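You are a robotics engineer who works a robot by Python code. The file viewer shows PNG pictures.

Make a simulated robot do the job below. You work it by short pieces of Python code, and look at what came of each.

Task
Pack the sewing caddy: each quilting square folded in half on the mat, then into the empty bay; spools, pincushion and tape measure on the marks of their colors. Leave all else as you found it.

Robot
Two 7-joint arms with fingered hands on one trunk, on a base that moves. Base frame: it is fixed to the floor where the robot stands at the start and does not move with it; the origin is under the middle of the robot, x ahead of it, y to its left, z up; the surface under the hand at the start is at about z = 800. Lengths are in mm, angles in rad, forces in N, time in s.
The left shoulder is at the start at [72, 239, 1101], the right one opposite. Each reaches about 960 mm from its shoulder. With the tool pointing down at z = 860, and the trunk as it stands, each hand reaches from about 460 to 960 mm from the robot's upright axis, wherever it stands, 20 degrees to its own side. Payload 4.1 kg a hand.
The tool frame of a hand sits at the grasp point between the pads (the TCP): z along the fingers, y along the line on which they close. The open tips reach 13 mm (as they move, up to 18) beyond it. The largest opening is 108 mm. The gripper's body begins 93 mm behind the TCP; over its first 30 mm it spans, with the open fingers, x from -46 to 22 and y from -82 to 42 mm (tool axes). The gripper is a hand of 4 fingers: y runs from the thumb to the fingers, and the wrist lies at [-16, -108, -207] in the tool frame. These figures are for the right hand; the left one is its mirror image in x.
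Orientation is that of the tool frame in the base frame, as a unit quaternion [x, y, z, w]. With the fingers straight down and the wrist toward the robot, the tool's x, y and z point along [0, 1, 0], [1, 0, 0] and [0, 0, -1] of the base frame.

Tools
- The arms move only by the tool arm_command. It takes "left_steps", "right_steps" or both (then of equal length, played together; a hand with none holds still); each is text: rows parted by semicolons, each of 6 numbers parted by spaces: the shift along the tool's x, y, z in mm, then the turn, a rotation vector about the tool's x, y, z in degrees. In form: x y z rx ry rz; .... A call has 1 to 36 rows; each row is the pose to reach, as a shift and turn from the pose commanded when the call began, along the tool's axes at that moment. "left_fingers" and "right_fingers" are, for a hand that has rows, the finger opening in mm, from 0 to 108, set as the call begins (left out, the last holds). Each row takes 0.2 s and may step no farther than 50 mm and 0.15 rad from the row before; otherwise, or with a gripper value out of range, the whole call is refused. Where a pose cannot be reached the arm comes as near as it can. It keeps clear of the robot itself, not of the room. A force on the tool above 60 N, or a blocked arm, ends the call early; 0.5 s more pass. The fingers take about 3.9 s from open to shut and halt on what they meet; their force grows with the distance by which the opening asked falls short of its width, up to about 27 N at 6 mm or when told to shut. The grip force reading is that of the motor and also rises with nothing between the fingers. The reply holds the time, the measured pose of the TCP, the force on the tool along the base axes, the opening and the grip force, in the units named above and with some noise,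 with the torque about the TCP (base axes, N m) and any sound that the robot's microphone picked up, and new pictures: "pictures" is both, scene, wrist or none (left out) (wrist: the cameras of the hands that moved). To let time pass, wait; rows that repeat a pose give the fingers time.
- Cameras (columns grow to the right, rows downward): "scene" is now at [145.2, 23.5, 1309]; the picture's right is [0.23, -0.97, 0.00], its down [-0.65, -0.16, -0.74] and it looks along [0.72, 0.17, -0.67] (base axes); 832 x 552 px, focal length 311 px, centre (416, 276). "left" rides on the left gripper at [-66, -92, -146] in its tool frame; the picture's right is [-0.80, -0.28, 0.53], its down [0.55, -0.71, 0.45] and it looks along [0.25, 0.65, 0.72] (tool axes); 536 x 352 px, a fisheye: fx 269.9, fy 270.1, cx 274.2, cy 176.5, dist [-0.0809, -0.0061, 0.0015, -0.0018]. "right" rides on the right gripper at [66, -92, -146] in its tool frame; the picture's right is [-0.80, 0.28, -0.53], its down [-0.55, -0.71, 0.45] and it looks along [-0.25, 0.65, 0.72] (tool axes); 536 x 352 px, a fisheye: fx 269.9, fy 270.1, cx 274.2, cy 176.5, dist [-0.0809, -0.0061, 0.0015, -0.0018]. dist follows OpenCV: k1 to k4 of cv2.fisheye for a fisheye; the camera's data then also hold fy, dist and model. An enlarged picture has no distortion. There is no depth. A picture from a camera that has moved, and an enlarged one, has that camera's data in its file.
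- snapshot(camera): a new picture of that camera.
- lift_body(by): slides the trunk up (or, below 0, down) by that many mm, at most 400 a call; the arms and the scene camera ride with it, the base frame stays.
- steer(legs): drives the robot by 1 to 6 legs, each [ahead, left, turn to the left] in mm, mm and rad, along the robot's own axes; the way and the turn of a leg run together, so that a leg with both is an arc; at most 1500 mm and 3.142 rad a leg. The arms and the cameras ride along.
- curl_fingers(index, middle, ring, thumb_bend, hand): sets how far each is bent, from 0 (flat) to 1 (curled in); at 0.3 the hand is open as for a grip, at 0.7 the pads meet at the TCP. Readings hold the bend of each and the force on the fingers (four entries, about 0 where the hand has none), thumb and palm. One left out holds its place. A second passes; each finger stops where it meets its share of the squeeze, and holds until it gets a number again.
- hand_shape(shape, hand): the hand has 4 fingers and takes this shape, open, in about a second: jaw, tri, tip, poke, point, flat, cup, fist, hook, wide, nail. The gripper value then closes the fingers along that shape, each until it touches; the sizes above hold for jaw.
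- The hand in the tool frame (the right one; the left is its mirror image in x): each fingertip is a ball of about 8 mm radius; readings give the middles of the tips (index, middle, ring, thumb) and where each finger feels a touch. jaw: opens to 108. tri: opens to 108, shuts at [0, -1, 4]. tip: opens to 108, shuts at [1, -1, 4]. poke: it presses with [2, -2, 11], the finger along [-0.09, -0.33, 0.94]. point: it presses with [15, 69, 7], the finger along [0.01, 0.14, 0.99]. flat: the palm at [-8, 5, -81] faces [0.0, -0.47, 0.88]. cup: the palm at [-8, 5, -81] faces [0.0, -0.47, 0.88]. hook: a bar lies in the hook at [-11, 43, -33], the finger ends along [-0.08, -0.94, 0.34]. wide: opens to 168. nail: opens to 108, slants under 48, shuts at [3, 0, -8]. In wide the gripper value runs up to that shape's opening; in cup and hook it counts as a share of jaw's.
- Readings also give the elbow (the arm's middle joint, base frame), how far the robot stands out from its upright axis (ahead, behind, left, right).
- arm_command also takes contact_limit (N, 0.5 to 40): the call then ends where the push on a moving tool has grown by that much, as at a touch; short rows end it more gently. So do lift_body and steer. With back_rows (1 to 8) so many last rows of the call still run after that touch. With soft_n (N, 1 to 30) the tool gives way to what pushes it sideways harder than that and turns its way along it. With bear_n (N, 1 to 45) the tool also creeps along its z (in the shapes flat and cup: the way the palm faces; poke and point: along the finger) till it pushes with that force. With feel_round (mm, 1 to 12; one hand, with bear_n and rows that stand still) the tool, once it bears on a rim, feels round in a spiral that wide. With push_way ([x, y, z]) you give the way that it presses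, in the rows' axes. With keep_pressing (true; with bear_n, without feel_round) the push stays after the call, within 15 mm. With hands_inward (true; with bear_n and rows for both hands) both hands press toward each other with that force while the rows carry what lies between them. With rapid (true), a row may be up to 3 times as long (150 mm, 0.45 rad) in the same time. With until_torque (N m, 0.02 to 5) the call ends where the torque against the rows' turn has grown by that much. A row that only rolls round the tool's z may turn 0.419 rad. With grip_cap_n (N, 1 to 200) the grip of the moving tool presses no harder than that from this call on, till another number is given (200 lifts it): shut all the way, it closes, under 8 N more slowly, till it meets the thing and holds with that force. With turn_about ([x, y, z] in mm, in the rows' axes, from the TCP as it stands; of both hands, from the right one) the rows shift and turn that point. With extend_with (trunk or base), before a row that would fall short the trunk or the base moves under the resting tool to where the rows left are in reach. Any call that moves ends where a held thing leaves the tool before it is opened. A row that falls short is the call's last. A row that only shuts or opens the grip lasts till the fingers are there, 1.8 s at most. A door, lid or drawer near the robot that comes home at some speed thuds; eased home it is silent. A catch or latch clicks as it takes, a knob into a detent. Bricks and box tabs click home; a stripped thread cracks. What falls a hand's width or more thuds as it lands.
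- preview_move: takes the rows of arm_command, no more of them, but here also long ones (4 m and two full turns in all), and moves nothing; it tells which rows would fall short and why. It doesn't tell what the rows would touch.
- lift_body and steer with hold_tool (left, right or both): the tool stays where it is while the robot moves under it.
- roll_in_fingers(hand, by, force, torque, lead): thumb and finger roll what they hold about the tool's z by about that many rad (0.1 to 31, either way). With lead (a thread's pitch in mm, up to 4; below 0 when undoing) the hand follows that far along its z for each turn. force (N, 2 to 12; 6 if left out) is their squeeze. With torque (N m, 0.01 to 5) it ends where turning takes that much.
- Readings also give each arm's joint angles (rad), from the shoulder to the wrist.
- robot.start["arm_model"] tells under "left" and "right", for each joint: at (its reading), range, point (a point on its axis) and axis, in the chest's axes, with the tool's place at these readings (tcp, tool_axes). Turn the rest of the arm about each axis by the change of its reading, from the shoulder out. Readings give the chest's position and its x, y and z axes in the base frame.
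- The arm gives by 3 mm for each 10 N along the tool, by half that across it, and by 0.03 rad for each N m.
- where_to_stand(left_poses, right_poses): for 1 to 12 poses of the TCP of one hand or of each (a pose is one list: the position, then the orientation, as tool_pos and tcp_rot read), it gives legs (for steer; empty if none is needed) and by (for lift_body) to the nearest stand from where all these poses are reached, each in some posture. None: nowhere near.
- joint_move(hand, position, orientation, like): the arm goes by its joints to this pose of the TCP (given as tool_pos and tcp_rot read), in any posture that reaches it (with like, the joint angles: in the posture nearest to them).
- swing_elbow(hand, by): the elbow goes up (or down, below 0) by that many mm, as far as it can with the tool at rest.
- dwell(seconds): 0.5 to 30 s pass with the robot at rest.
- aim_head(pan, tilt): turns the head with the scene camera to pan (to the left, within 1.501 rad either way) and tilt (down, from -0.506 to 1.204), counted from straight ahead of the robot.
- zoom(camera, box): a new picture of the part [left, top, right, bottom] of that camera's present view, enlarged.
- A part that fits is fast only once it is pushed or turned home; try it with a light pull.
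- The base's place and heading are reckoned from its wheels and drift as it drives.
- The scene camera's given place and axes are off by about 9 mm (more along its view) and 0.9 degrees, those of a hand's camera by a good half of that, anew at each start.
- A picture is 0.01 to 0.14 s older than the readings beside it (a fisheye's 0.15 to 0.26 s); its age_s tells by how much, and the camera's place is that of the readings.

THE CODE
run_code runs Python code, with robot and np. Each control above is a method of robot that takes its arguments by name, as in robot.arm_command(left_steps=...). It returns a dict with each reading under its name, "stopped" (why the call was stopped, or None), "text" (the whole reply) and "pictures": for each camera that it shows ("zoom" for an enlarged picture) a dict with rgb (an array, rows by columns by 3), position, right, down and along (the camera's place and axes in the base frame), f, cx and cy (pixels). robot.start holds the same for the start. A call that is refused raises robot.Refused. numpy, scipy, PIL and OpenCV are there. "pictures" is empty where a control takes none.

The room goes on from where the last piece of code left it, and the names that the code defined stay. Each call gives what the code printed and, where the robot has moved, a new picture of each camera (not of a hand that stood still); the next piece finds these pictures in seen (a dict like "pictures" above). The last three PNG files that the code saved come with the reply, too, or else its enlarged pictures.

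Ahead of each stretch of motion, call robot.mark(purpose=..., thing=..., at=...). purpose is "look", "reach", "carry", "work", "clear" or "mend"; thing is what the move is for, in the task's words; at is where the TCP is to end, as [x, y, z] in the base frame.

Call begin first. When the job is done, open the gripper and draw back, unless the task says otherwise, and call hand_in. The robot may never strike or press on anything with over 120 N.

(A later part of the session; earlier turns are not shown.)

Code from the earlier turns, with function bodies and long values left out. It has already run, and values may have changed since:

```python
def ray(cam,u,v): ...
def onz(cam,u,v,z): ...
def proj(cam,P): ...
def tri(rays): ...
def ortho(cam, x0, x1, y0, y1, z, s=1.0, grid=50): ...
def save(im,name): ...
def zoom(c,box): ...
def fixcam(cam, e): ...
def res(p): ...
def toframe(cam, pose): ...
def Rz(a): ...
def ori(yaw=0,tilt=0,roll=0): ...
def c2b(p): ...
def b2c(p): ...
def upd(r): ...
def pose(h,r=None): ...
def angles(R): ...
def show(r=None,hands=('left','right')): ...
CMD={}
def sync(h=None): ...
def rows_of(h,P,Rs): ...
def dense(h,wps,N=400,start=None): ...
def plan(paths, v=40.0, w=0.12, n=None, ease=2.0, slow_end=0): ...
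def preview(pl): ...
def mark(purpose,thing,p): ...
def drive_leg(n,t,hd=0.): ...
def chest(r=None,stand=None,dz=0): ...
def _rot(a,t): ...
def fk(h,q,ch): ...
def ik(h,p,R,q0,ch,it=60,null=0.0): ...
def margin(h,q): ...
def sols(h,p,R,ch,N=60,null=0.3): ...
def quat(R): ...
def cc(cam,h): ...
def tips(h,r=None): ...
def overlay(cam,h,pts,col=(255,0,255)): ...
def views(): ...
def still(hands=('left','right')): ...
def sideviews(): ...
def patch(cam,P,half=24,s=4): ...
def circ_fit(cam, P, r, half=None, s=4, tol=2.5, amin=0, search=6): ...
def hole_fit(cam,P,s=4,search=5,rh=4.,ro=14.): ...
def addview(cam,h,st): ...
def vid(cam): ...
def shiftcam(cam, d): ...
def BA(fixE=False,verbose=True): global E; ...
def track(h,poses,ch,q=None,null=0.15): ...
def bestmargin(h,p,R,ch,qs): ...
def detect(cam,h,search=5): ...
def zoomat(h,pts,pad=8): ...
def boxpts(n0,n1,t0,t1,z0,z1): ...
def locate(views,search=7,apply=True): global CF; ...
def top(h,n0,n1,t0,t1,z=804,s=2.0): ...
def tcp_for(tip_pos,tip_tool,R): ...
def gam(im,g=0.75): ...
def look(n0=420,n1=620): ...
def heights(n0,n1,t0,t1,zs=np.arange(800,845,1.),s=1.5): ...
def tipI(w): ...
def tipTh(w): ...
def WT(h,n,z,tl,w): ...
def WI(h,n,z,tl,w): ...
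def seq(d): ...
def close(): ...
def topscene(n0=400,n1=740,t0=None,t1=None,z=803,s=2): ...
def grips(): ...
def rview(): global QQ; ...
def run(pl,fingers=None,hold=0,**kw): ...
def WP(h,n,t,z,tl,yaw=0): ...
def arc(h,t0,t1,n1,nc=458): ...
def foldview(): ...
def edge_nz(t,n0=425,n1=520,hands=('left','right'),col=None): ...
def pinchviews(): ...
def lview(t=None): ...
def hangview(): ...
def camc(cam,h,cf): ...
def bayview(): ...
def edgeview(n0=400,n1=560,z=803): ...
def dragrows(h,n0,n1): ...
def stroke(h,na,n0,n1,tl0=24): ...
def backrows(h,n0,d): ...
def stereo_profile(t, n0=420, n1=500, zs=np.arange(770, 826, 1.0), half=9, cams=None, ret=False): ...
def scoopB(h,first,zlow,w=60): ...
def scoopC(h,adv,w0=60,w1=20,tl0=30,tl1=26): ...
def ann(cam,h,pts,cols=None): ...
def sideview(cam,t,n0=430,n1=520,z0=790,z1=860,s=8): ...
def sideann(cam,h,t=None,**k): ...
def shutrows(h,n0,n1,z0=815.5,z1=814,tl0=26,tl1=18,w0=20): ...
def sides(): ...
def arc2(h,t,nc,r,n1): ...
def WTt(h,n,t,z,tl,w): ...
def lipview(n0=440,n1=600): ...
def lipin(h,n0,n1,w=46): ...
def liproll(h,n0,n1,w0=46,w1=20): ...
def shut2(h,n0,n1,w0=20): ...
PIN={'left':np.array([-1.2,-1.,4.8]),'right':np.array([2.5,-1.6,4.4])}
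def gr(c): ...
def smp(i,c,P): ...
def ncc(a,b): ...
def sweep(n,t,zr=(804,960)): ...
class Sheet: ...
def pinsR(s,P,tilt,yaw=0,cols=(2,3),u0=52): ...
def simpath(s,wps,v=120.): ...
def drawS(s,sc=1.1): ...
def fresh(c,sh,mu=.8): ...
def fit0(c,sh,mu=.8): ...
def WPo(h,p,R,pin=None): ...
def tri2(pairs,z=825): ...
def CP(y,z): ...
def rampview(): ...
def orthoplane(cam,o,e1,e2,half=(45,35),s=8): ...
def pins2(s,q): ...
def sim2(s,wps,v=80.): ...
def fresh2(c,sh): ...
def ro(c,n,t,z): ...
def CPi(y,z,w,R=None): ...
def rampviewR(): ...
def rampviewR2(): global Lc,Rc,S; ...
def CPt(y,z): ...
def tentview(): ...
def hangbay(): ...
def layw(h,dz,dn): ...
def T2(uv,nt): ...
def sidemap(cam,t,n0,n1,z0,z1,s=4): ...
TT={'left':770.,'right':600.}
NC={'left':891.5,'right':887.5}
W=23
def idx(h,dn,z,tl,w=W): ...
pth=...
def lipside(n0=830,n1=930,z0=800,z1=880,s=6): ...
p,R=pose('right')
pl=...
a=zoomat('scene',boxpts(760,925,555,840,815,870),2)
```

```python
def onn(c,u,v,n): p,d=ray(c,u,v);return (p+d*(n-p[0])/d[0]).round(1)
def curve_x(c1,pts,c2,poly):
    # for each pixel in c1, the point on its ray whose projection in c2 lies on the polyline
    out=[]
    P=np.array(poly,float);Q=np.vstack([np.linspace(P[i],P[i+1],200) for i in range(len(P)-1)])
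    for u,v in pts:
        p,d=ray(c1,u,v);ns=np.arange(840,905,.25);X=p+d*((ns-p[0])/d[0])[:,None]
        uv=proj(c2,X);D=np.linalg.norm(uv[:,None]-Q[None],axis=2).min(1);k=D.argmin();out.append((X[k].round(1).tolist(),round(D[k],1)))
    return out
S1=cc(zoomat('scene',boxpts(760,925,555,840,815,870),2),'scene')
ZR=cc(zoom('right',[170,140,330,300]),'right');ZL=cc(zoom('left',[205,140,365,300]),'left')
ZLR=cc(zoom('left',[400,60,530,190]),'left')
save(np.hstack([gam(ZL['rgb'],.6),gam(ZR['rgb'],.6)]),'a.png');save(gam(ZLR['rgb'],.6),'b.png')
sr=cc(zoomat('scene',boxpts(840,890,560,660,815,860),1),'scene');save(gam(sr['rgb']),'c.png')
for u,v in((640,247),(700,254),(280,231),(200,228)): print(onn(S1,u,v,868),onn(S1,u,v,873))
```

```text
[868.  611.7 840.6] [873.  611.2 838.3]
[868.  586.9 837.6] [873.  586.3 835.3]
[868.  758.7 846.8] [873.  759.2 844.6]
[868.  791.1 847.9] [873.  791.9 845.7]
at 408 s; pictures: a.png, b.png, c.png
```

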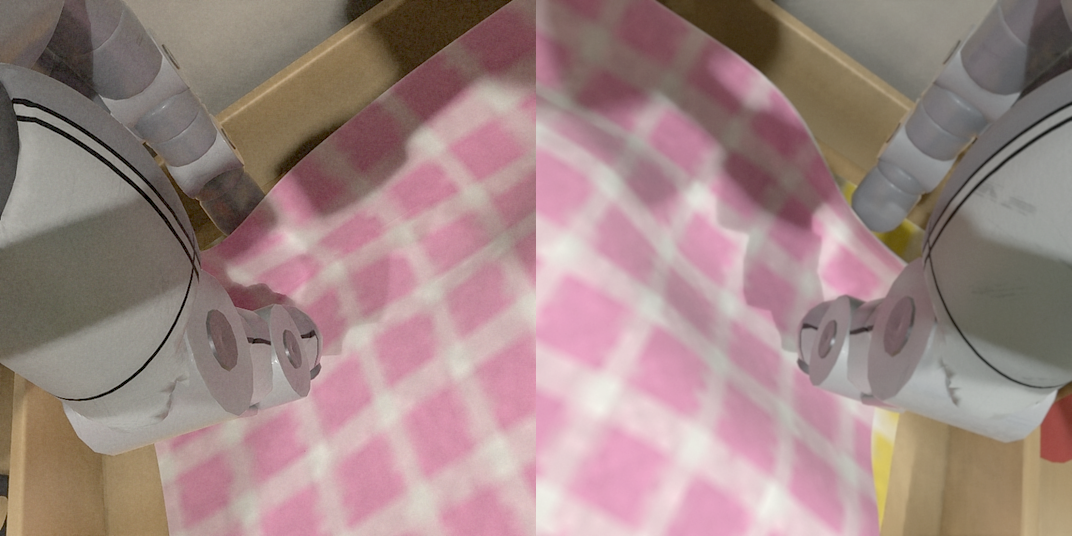

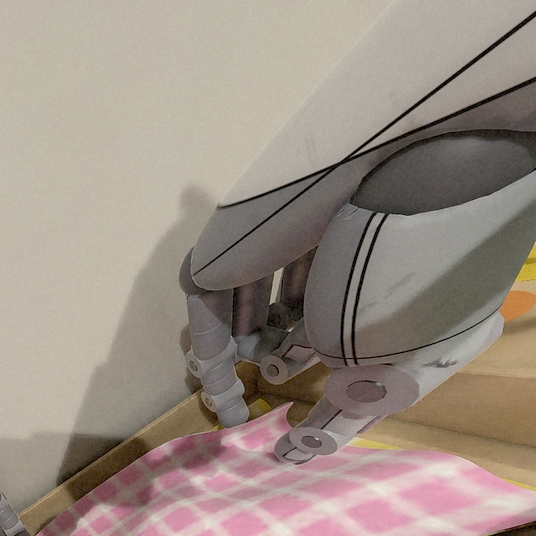

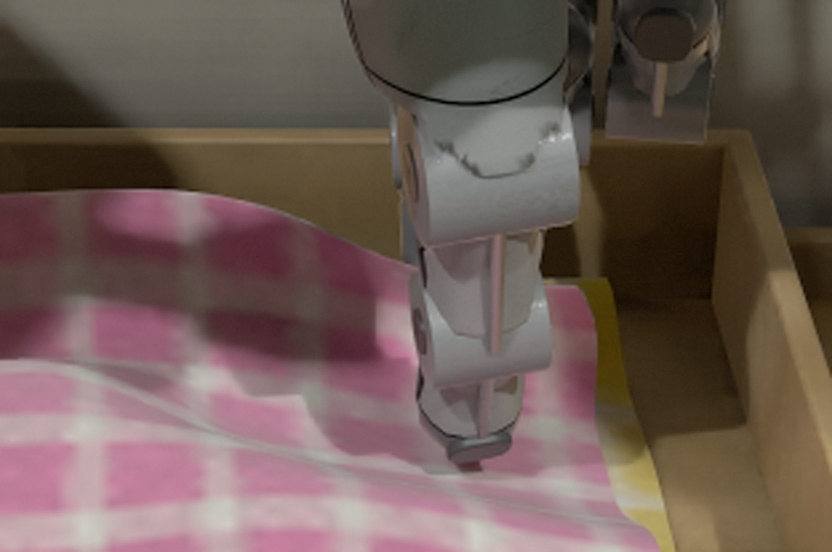

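```python
def idt(h,n,t,z,tl,w=23): R=ori(0,tl);return (np.array([n,t,z])-R@tipI(w),R)
pl=seq({'left':[idt('left',*a) for a in((882,771,838.5,11),(883,773,835.5,9.5),(882.5,775,832.5,8),(880.5,776,831,7),(878,776,831,6.5),(876,776,831,6.5))],
        'right':[idt('right',*a) for a in((878,604,838.5,11),(879.5,606,835,9.5),(879,608,831,8),(877,609,829.5,7),(874,609,829.5,6.5),(871.5,609,830,6.5))]})
print(preview(pl))
mark('mend','pink quilting square',pl['right'][0][-1])
r=run(pl);show();TT={'left':776.,'right':609.}
save(lipside(820,920),'a.png')
S1=cc(zoomat('scene',boxpts(760,925,555,840,815,870),2),'scene');save(gam(S1['rgb']),'c.png')
ZR=cc(zoom('right',[170,140,330,300]),'right');ZL=cc(zoom('left',[205,140,365,300]),'left')
save(np.hstack([gam(ZL['rgb'],.6),gam(ZR['rgb'],.6)]),'b.png')
```

```text
every row is in reach
left fingertips at the last pose, as now bent (base frame): [[532.0, 1039.0, 831.0], [503.0, 1037.0, 883.0], [491.0, 1052.0, 892.0], [498.0, 1026.0, 828.0]]
right fingertips at the last pose, as now bent (base frame): [[590.0, 883.0, 831.0], [566.0, 864.0, 883.0], [568.0, 845.0, 891.0], [554.0, 867.0, 827.0]]
t 409.7 stopped None base [-29.8 678.6] -0.001 chest z 940.6
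left [857.  775.3 833.1] [-0.2  6.5 -0.2] F [-1.5  2.5 -0.2] w 23.8 g 0.2 ff [0.0, 0.0, 0.0, 0.1, 0.0, 0.0] elbow [ 437.2  966.3 1020. ]
    tips [[-0.5, 18.5, 4.3], [9.1, -4.0, -50.9], [26.6, -8.1, -60.3], [1.0, -18.8, 3.6]] q [1.649, 0.564, -1.332, 0.688, -1.824, 0.986, -2.583]
right [851.6 608.5 832.6] [-0.   6.6 -0.2] F [ 1.4  1.4 -0.8] w 22.4 g 0.0 ff [0.1, 0.0, 0.0, 0.1, 0.0, 0.0] elbow [ 440.8  406.4 1001. ]
    tips [[0.0, 18.7, 4.7], [-8.9, -4.0, -50.7], [-27.1, -7.6, -60.2], [-1.4, -20.2, 3.4]] q [1.6, 0.503, -1.117, 0.698, -2.042, 1.079, -2.56]
at 410 s; pictures: scene, right, left, a.png, c.png, b.png
```

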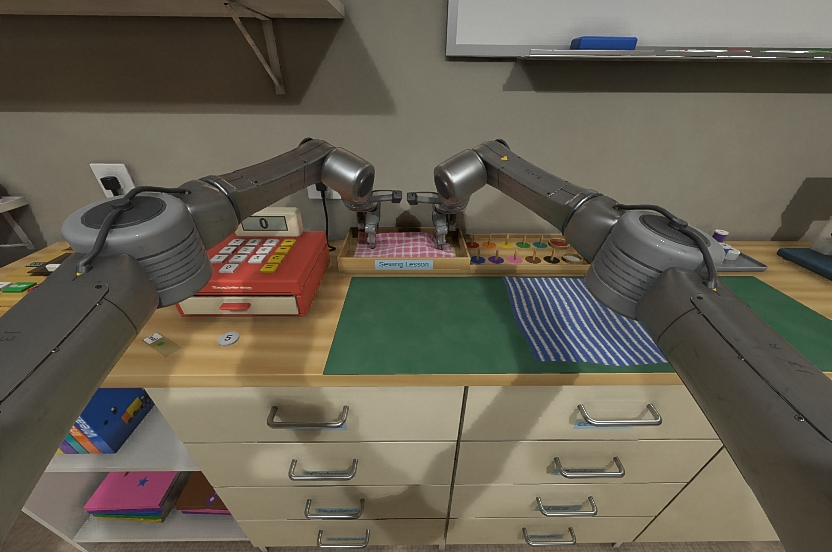

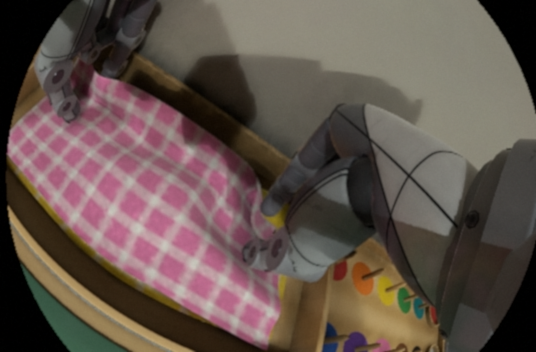

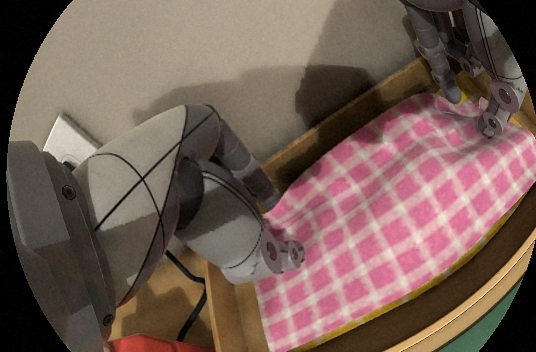

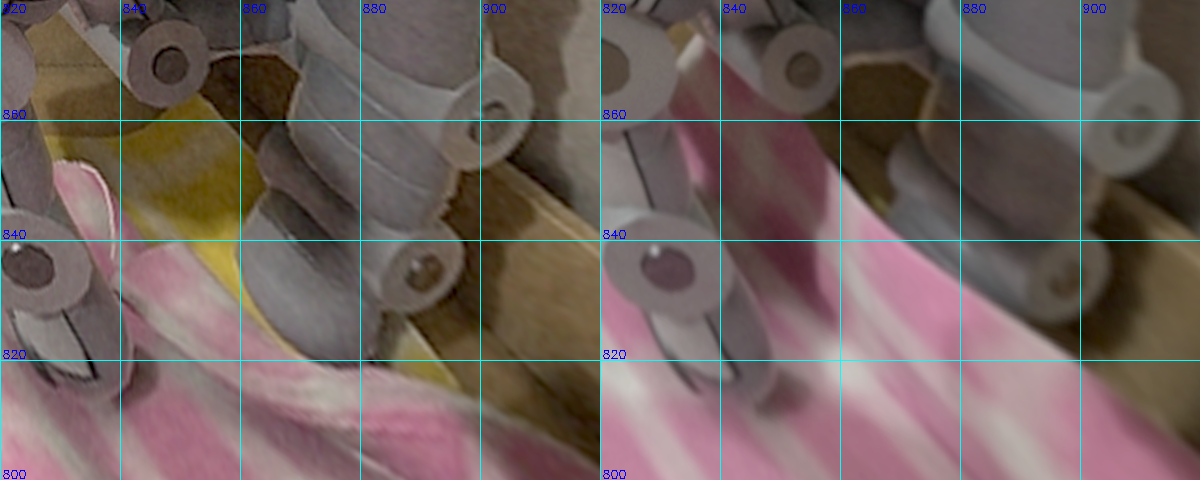

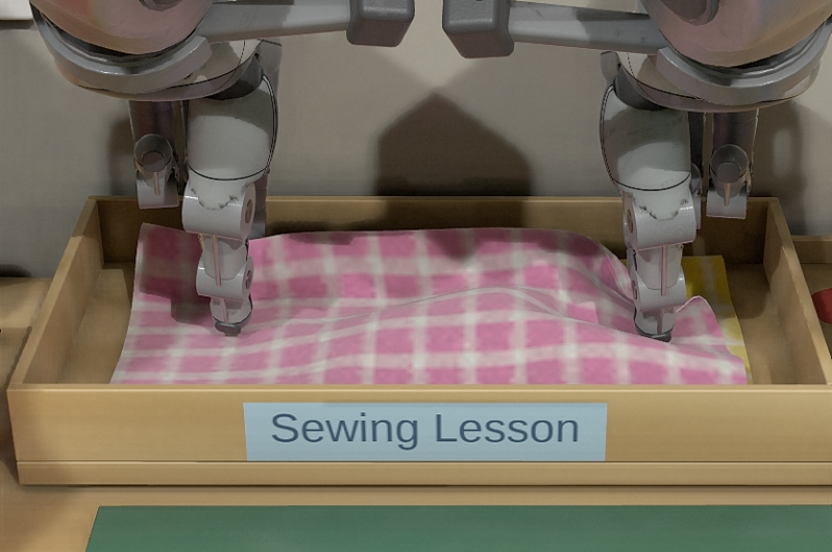

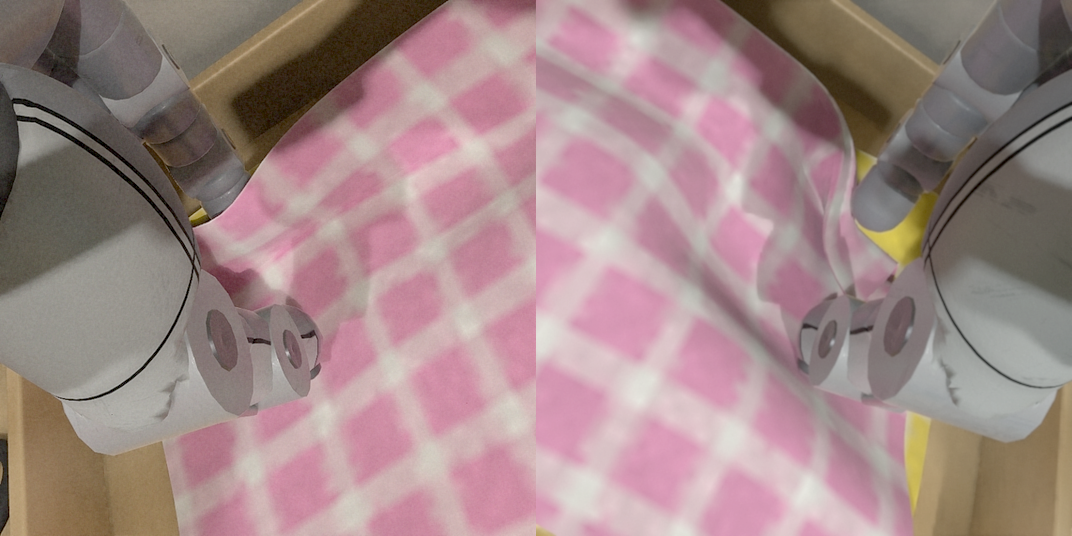

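```python
def avgzoom(c,b,k=3):
    zs=[zoom(c,b) for i in range(k)];z=zs[-1];z=dict(z);z['rgb']=np.mean([x['rgb'] for x in zs],0).astype(np.uint8);return cc(z,c)
A1=avgzoom('left',[425,70,505,150]);A2=avgzoom('right',[220,175,300,255])
save(np.hstack([gam(A1['rgb'],.65),gam(A2['rgb'],.65)]),'a.png')
B1=avgzoom('right',[45,45,125,125]);B2=avgzoom('left',[235,175,315,255])
save(np.hstack([gam(B1['rgb'],.65),gam(B2['rgb'],.65)]),'b.png')
sr=cc(zoomat('scene',boxpts(830,890,560,680,815,860),1),'scene');save(gam(sr['rgb']),'c.png')
```

```text
at 410 s; pictures: a.png, b.png, c.png
```

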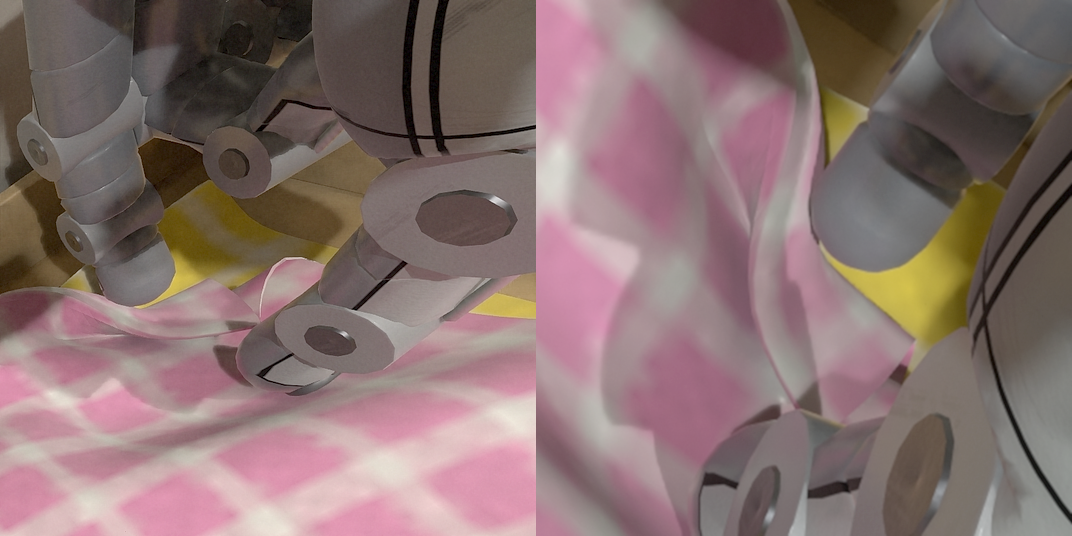

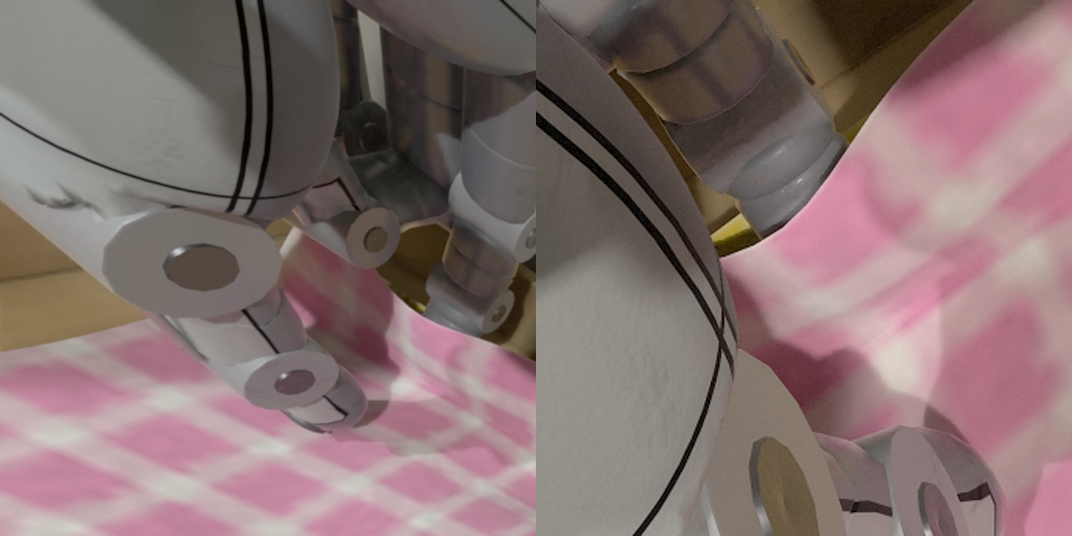

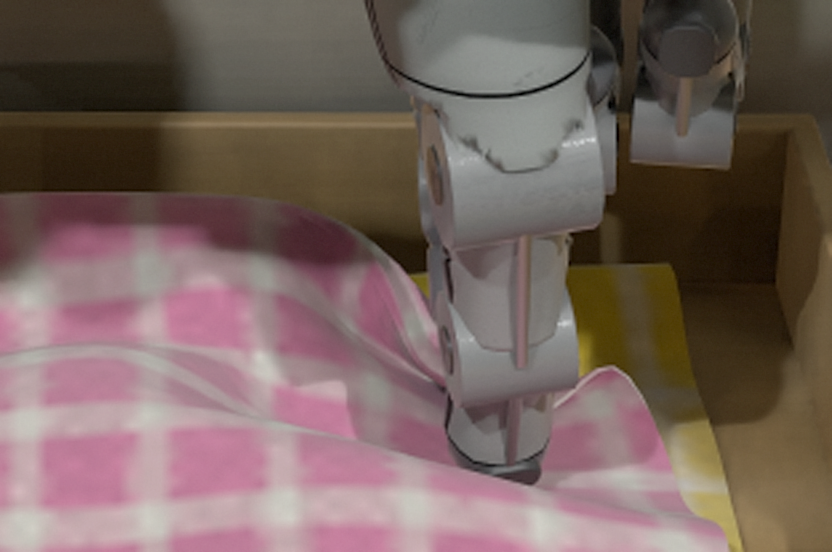

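```python
def curve_x(c1,pts,c2,poly,zr=(810,860)):
    out=[];P=np.array(poly,float);Q=np.vstack([np.linspace(P[i],P[i+1],200) for i in range(len(P)-1)])
    for u,v in pts:
        p,d=ray(c1,u,v);zs=np.arange(*zr,.2);X=p+d*((zs-p[2])/d[2])[:,None]
        uv=proj(c2,X);D=np.linalg.norm(uv[:,None]-Q[None],axis=2).min(1);k=D.argmin();out.append((X[k].round(1).tolist(),round(float(D[k]),1)))
    return out
print('crease');[print(x) for x in curve_x(A2,[(254,10),(278,80),(255,150),(230,200),(217,260),(225,340),(260,400),(285,420)],A1,[(0,293),(30,287),(55,290),(80,305),(130,330),(160,337),(200,335),(255,325)])]
print('turn');[print(x) for x in curve_x(A2,[(290,255),(330,297),(380,340)],A1,[(110,300),(140,308),(170,298),(210,280)])]
print(tri([ray(A2,380,340),ray(A1,210,280)]))
print('crease scene');[print(x) for x in curve_x(A2,[(254,10),(278,80),(255,150),(230,200),(217,260)],sr,[(200,195),(280,200),(330,215),(365,250),(390,320),(415,365),(445,388)])]
print(tips('right'),tips('left'))
print('left crease');S1=cc(zoomat('scene',boxpts(760,925,555,840,815,870),2),'scene')
[print(x) for x in curve_x(B2,[(185,256),(225,240),(280,190),(320,140),(370,65),(435,0)],B1,[(305,230),(345,255),(385,275),(400,298),(430,320),(480,338),(536,360)])]
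```

```text
crease
([875.3, 631.7, 843.6], 0.0)
([880.1, 622.2, 832.0], 0.1)
([871.6, 620.6, 828.8], 0.1)
([861.1, 622.2, 831.2], 0.1)
([853.6, 620.9, 830.4], 0.0)
([841.8, 618.7, 835.0], 0.0)
([838.2, 612.7, 834.4], 0.1)
([848.3, 602.9, 819.8], 0.0)
turn
([860.8, 612.5, 829.2], 0.0)
([870.3, 600.1, 815.6], 0.0)
([864.9, 594.3, 820.4], 1.0)
(array([864.7, 594.3, 820.4]), [np.float64(0.1319470614123377), np.float64(0.1319470614127082)])
crease scene
([884.1, 629.2, 835.4], 0.1)
([874.4, 624.1, 837.6], 16.5)
([856.4, 626.4, 845.2], 8.7)
([844.2, 628.9, 850.6], 0.1)
([838.5, 627.5, 849.0], 0.1)
[[870.7 608.5 830.1]
 [841.7 599.8 882.5]
 [837.1 581.6 891.6]
 [831.9 607.1 826.9]] [[875.8 774.8 830.9]
 [847.3 784.6 883.2]
 [842.2 802.1 892. ]
 [838.7 776.4 827.4]]
left crease
([874.0, 786.4, 836.6], 0.0)
([859.0, 773.7, 851.6], 0.0)
([867.3, 769.3, 844.4], 0.1)
([869.0, 762.6, 845.8], 0.0)
([879.9, 756.1, 840.2], 0.0)
([866.4, 742.4, 856.4], 5.4)
at 410 s; pictures: 1152_zoom.png
```

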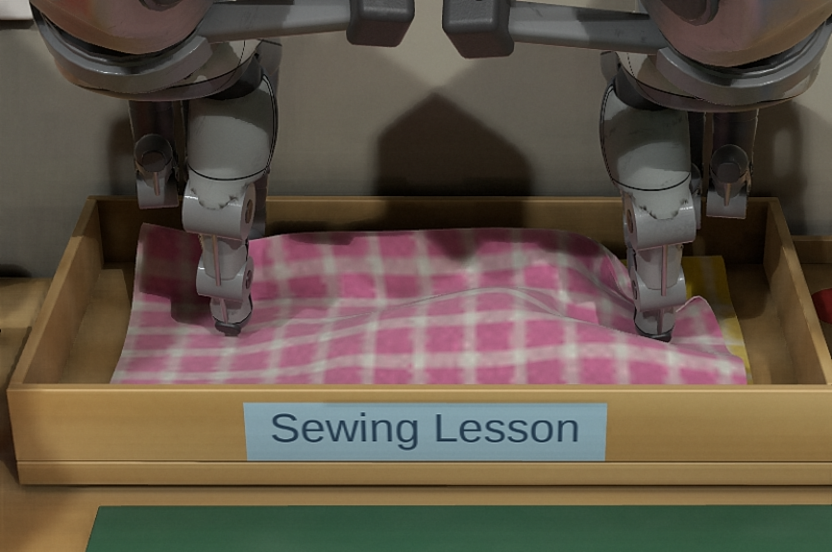

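```python
ws=[21,15.5,10,4.5,0,0,0]
L=[idt('left',876-0.3*k,776,z,tl,w) for k,(z,tl,w) in enumerate(zip((831.5,831.5,831,830.5,830,830,830),(5.5,4.5,4.5,5,6,6,6),ws))]
Rr=[idt('right',871-0.3*k,609,z,tl,w) for k,(z,tl,w) in enumerate(zip((829,828,828,828.3,828.5,828.5,828.5),(6.5,6.5,6,6,6,6,6),ws))]
pl=seq({'left':L,'right':Rr})
for (p,R),w in zip(Rr,ws): print((p+R@tipTh(w)).round(1))
mark('mend','pink quilting square',pl['right'][0][-1])
r=run(pl,fingers=0,grip_cap_n=10);show()
A1=avgzoom('left',[425,70,505,150],1);A2=avgzoom('right',[220,175,300,255],1)
save(np.hstack([gam(A1['rgb'],.65),gam(A2['rgb'],.65)]),'a.png')
B1=avgzoom('right',[45,45,125,125],1);B2=avgzoom('left',[235,175,315,255],1)
save(np.hstack([gam(B1['rgb'],.65),gam(B2['rgb'],.65)]),'b.png')
S1=cc(zoomat('scene',boxpts(760,925,555,840,815,870),2),'scene');save(gam(S1['rgb']),'c.png')
```

```text
[834.  609.  826.5]
[839.2 609.  826.1]
[844.4 609.  827. ]
[849.5 609.  827.8]
[853.7 609.  828.5]
[853.4 609.  828.5]
[853.1 609.  828.5]
t 411.6 stopped None base [-29.8 678.6] -0.001 chest z 940.6
left [867.1 774.9 834.1] [-0.   6.1  0.1] F [-1.2  2.1 -0.7] w 0.0 g 9.6 ff [0.1, 0.0, 0.1, 0.0, 0.0, 0.0] elbow [ 439.7  948.1 1017. ]
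    tips [[-1.5, 5.4, 4.2], [8.4, -3.4, -51.3], [27.2, -7.7, -60.3], [0.3, -11.4, 4.7]] q [1.655, 0.515, -1.319, 0.579, -1.803, 0.986, -2.653]
right [860.8 609.  832.4] [-0.   6.2 -0.1] F [-1.4  0.8  0.4] w 0.0 g 9.9 ff [0.1, 0.0, 0.1, 0.1, 0.0, 0.0] elbow [ 441.6  422.2 1001. ]
    tips [[0.5, 7.1, 5.1], [-8.9, -3.6, -55.2], [-27.7, -8.1, -62.4], [1.8, -7.3, 5.2]] q [1.611, 0.461, -1.103, 0.599, -2.023, 1.065, -2.625]
at 412 s; pictures: scene, right, left, a.png, b.png, c.png
```

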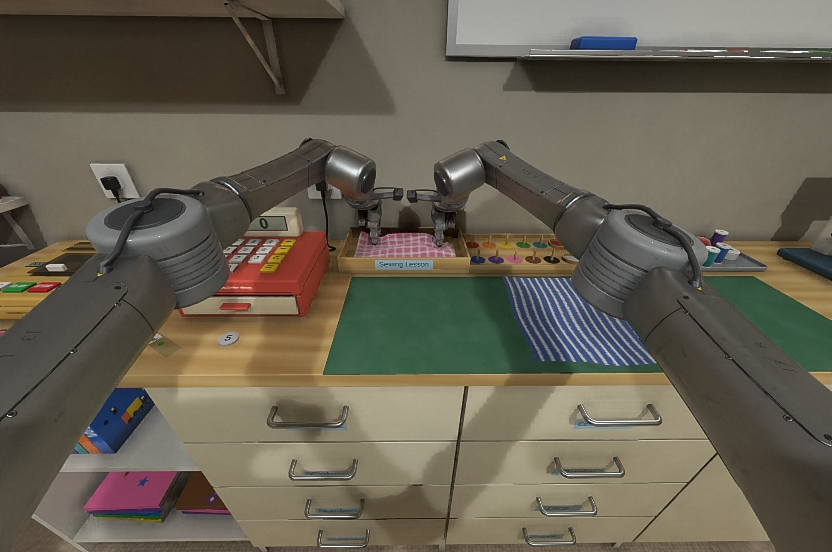

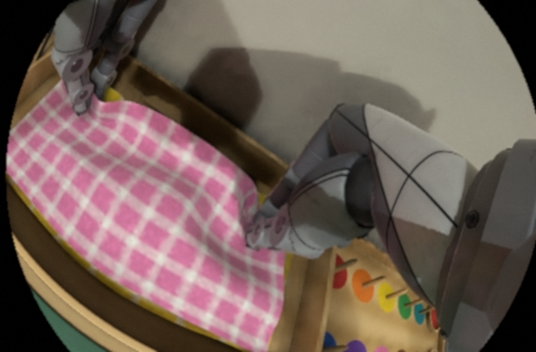

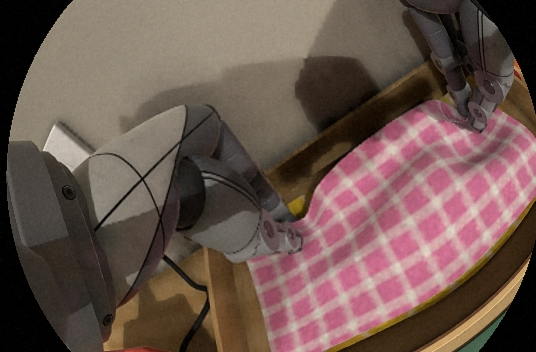

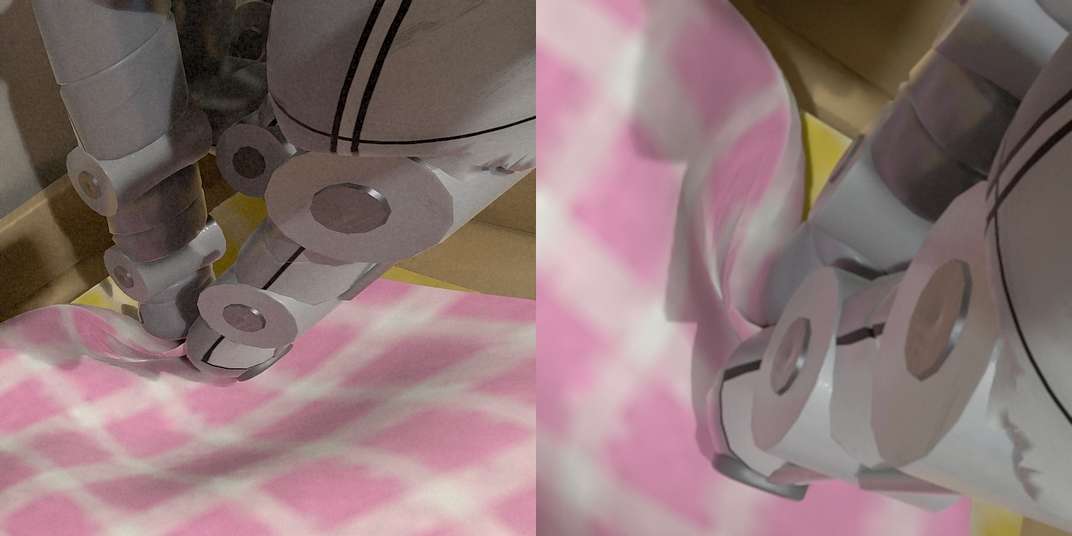

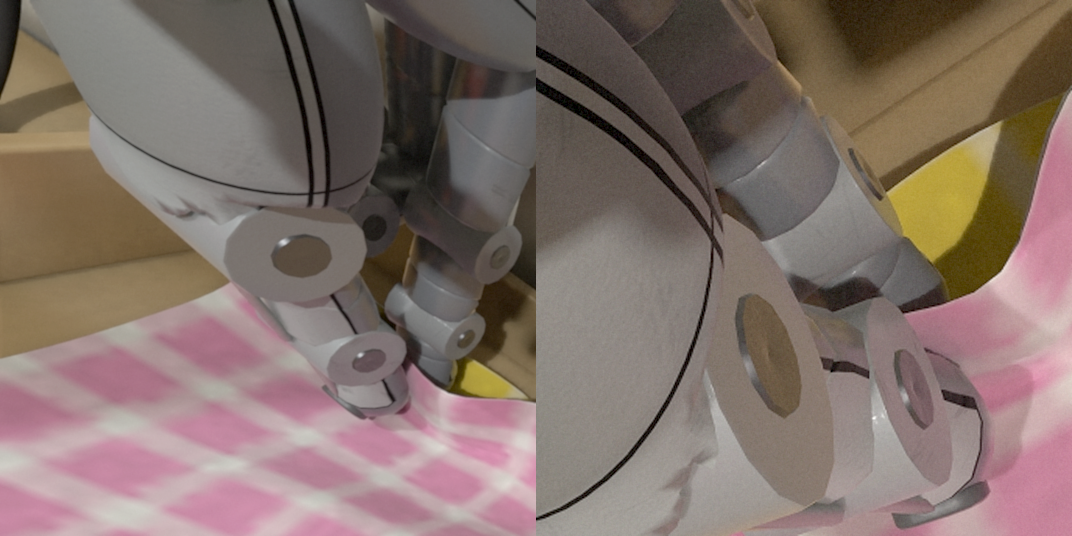

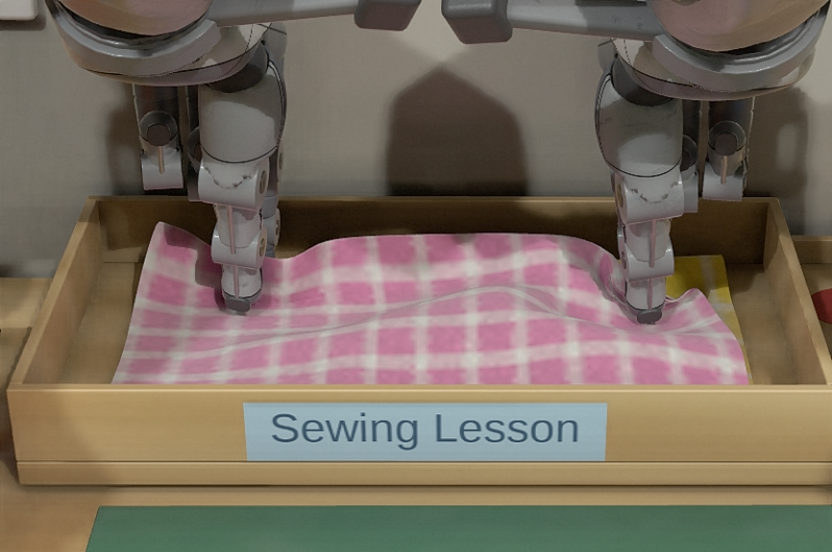

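```python
pl=seq({h:[(CMD[h][0]+np.array([dn,0,dz]),CMD[h][1]) for dn,dz in((-1,3),(-3,9),(-6,16),(-8,20))] for h in('left','right')})
mark('mend','pink quilting square',pl['right'][0][-1])
r=run(pl);show()
S1=cc(zoomat('scene',boxpts(760,925,555,840,815,880),2),'scene');save(gam(S1['rgb']),'c.png')
```

```text
t 413.2 stopped None base [-29.8 678.6] -0.001 chest z 940.6
left [858.  775.6 853.5] [0.  6.1 0.2] F [-2.1  0.4  0. ] w 0.0 g 9.3 ff [0.0, 0.1, 0.1, 0.1, 0.0, 0.0] elbow [ 436.5  959.1 1030. ]
    tips [[-5.7, 5.3, 5.4], [9.3, -1.6, -64.3], [28.2, -4.0, -71.2], [-0.9, -9.3, 5.2]] q [1.679, 0.552, -1.323, 0.644, -1.805, 1.019, -2.621]
right [852.2 608.8 852.4] [-0.   6.2 -0.1] F [ 0.9 -0.5 -2.2] w 0.0 g 10.3 ff [0.1, 0.1, 0.0, 0.1, 0.0, 0.0] elbow [ 440.2  413.1 1012. ]
    tips [[1.8, 6.3, 4.7], [-9.3, -3.4, -62.9], [-26.6, -4.2, -71.1], [1.8, -7.3, 5.2]] q [1.63, 0.492, -1.107, 0.654, -2.018, 1.103, -2.599]
at 414 s; pictures: scene, right, left, c.png
```

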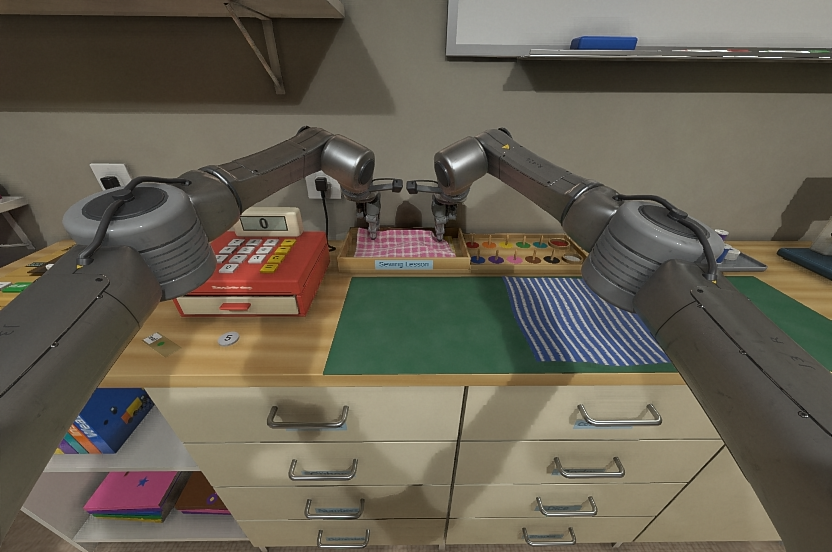

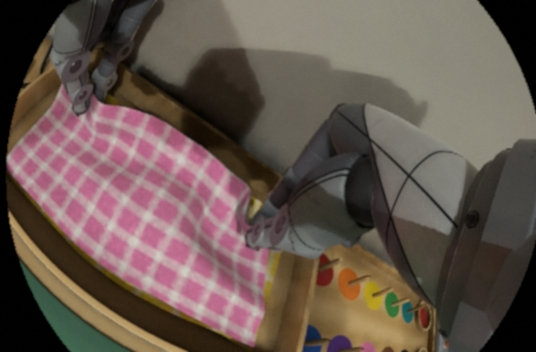

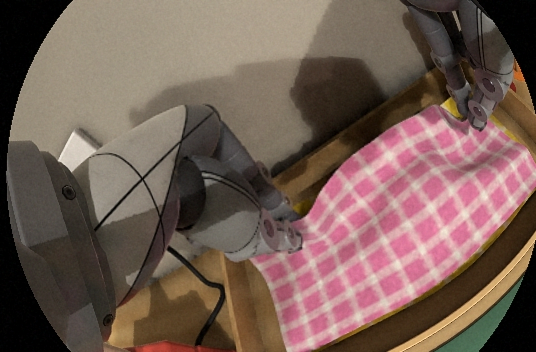

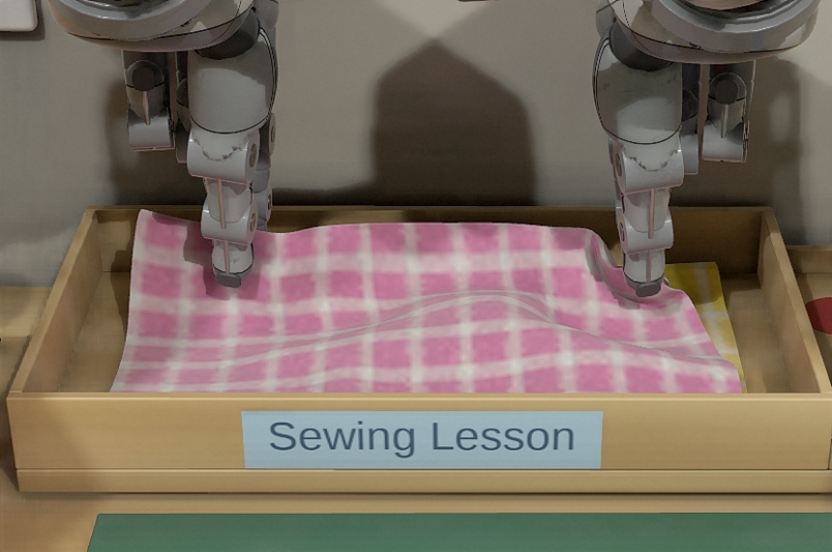

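```python
A1=avgzoom('left',[420,70,510,160],1);A2=avgzoom('right',[190,160,300,270],1)
save(np.hstack([gam(A1['rgb'],.65),gam(A2['rgb'],.65)]),'a.png')
B1=avgzoom('right',[45,55,125,135],1);B2=avgzoom('left',[255,185,335,265],1)
save(np.hstack([gam(B1['rgb'],.65),gam(B2['rgb'],.65)]),'b.png')
r=robot.snapshot(camera='scene');print(r.get('time'),[k for k in r])
```

```text
None ['stopped', 'text', 'taken', 'pictures']
at 418 s; pictures: a.png, b.png
```

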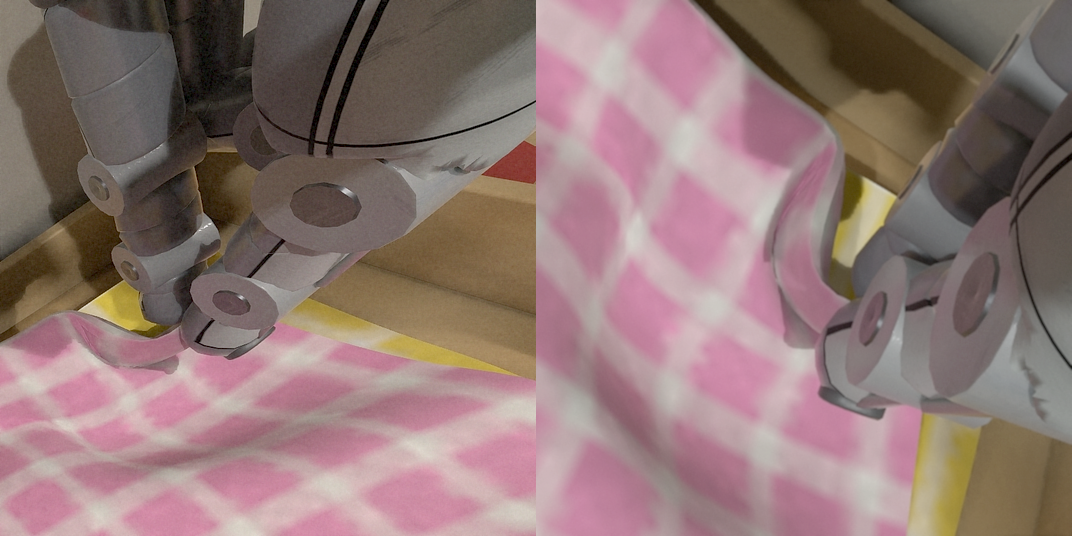

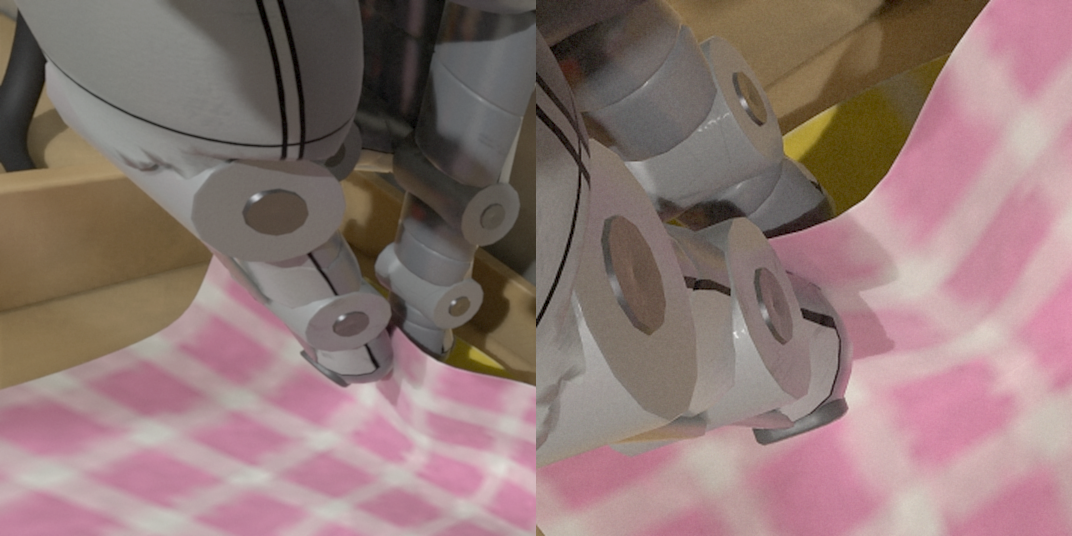

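```python
pl=seq({h:[(CMD[h][0]+np.array([dn,s*dt,dz]),CMD[h][1]) for dn,dt,dz in((-1,0,3),(-3,0.5,10),(-6,1,18),(-8,1.5,24),(-9,1.5,26))] for h,s in(('left',1),('right',-1))})
mark('mend','pink quilting square',pl['right'][0][-1])
r=run(pl);show()
save(gam(zoom('scene',[335,205,475,275])['rgb']),'c.png')
```

```text
t 419.9 stopped None base [-29.8 678.6] -0.001 chest z 940.6
left [849.6 776.8 879.3] [0.  6.1 0.2] F [-0.1 -0.1 -1.7] w 0.0 g 10.1 ff [0.0, 0.1, 0.1, 0.0, 0.1, 0.0] elbow [ 432.8  965.9 1045. ]
    tips [[-5.7, 5.3, 5.4], [9.3, -1.6, -64.3], [28.2, -4.0, -71.2], [-0.9, -9.3, 5.2]] q [1.71, 0.581, -1.321, 0.684, -1.796, 1.058, -2.609]
right [843.5 607.6 878.2] [-0.   6.2 -0.1] F [ 0.7  0.5 -2.1] w 0.0 g 9.8 ff [0.1, 0.1, 0.0, 0.1, 0.1, 0.0] elbow [ 437.2  405.7 1026. ]
    tips [[1.8, 6.3, 4.7], [-9.3, -3.4, -62.9], [-26.6, -4.2, -71.1], [1.8, -7.3, 5.2]] q [1.66, 0.522, -1.107, 0.698, -2.004, 1.145, -2.588]
at 420 s; pictures: scene, right, left, c.png
```

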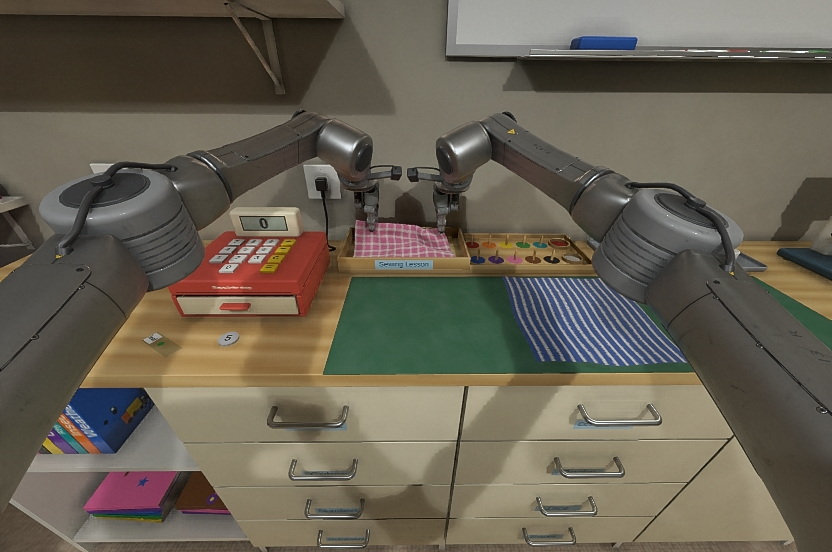

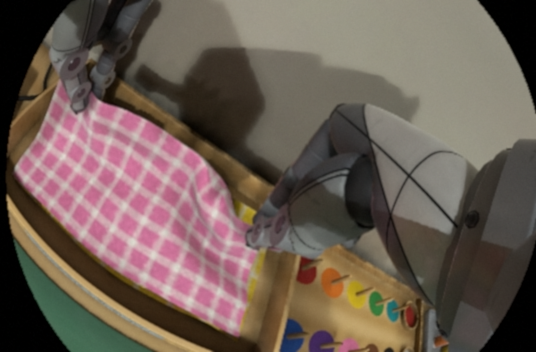

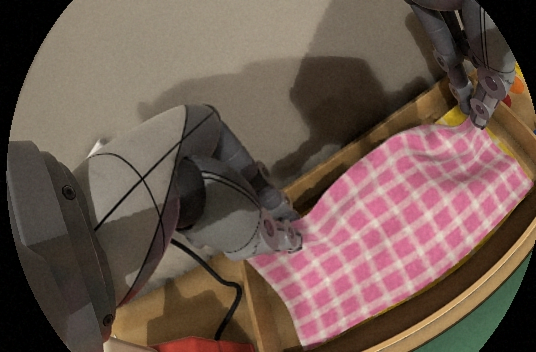

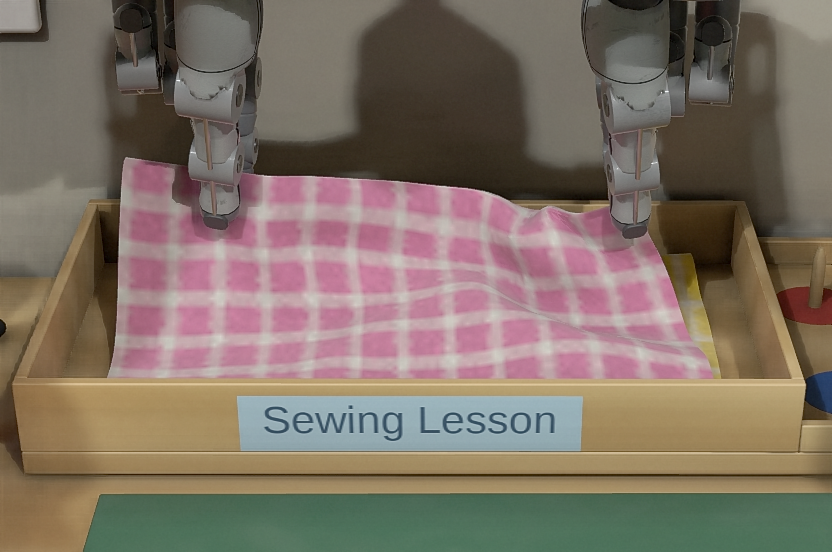

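```python
def Wq(h,n,t,z,tl): return WP(h,n,t,z,tl)
P=[(838,900,5.5,.3),(815,930,5,.7),(790,957,4,1),(758,976,3,1),(725,977,3,1),(706,970,3,1)]
t0={h:(CMD[h][0]+CMD[h][1]@PIN[h])[1] for h in CMD};print(t0)
t1={'left':t0['left'],'right':t0['right']-12}
pl=plan({h:[Wq(h,n,t0[h]+(t1[h]-t0[h])*s,z,tl) for n,z,tl,s in P] for h in('left','right')},v=24,slow_end=2)
print(len(pl['left'][0]))
mark('mend','pink quilting square',pl['right'][0][-1])
r=run(pl);show()
save(gam(zoom('scene',[315,165,495,285])['rgb']),'c.png')
```

```text
{'left': np.float64(775.6), 'right': np.float64(609.2)}
12
t 423.5 stopped None base [-29.7 678.6] -0.001 chest z 940.5
left [708.1 777.3 974.4] [0.2 2.8 0.1] F [-1.3  1.   1. ] w 0.0 g 10.0 ff [0.0, 0.1, 0.1, 0.0, 0.0, 0.0] elbow [ 384.6 1050.7 1119. ]
    tips [[-5.7, 5.3, 5.4], [9.3, -1.6, -64.3], [28.2, -4.0, -71.2], [-0.9, -9.3, 5.2]] q [1.855, 0.867, -1.311, 1.257, -1.744, 1.339, -2.313]
right [705.4 596.  975.1] [-0.1  3.2 -0.2] F [ 1.2 -0.2  0.4] w 0.0 g 10.1 ff [0.1, 0.1, 0.0, 0.0, 0.0, 0.0] elbow [ 402.2  317.4 1083. ]
    tips [[1.8, 6.3, 4.7], [-9.3, -3.4, -62.9], [-26.6, -4.2, -71.1], [1.8, -7.3, 5.2]] q [1.742, 0.798, -1.066, 1.26, -1.913, 1.477, -2.323]
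at 424 s; pictures: scene, right, left, c.png
```

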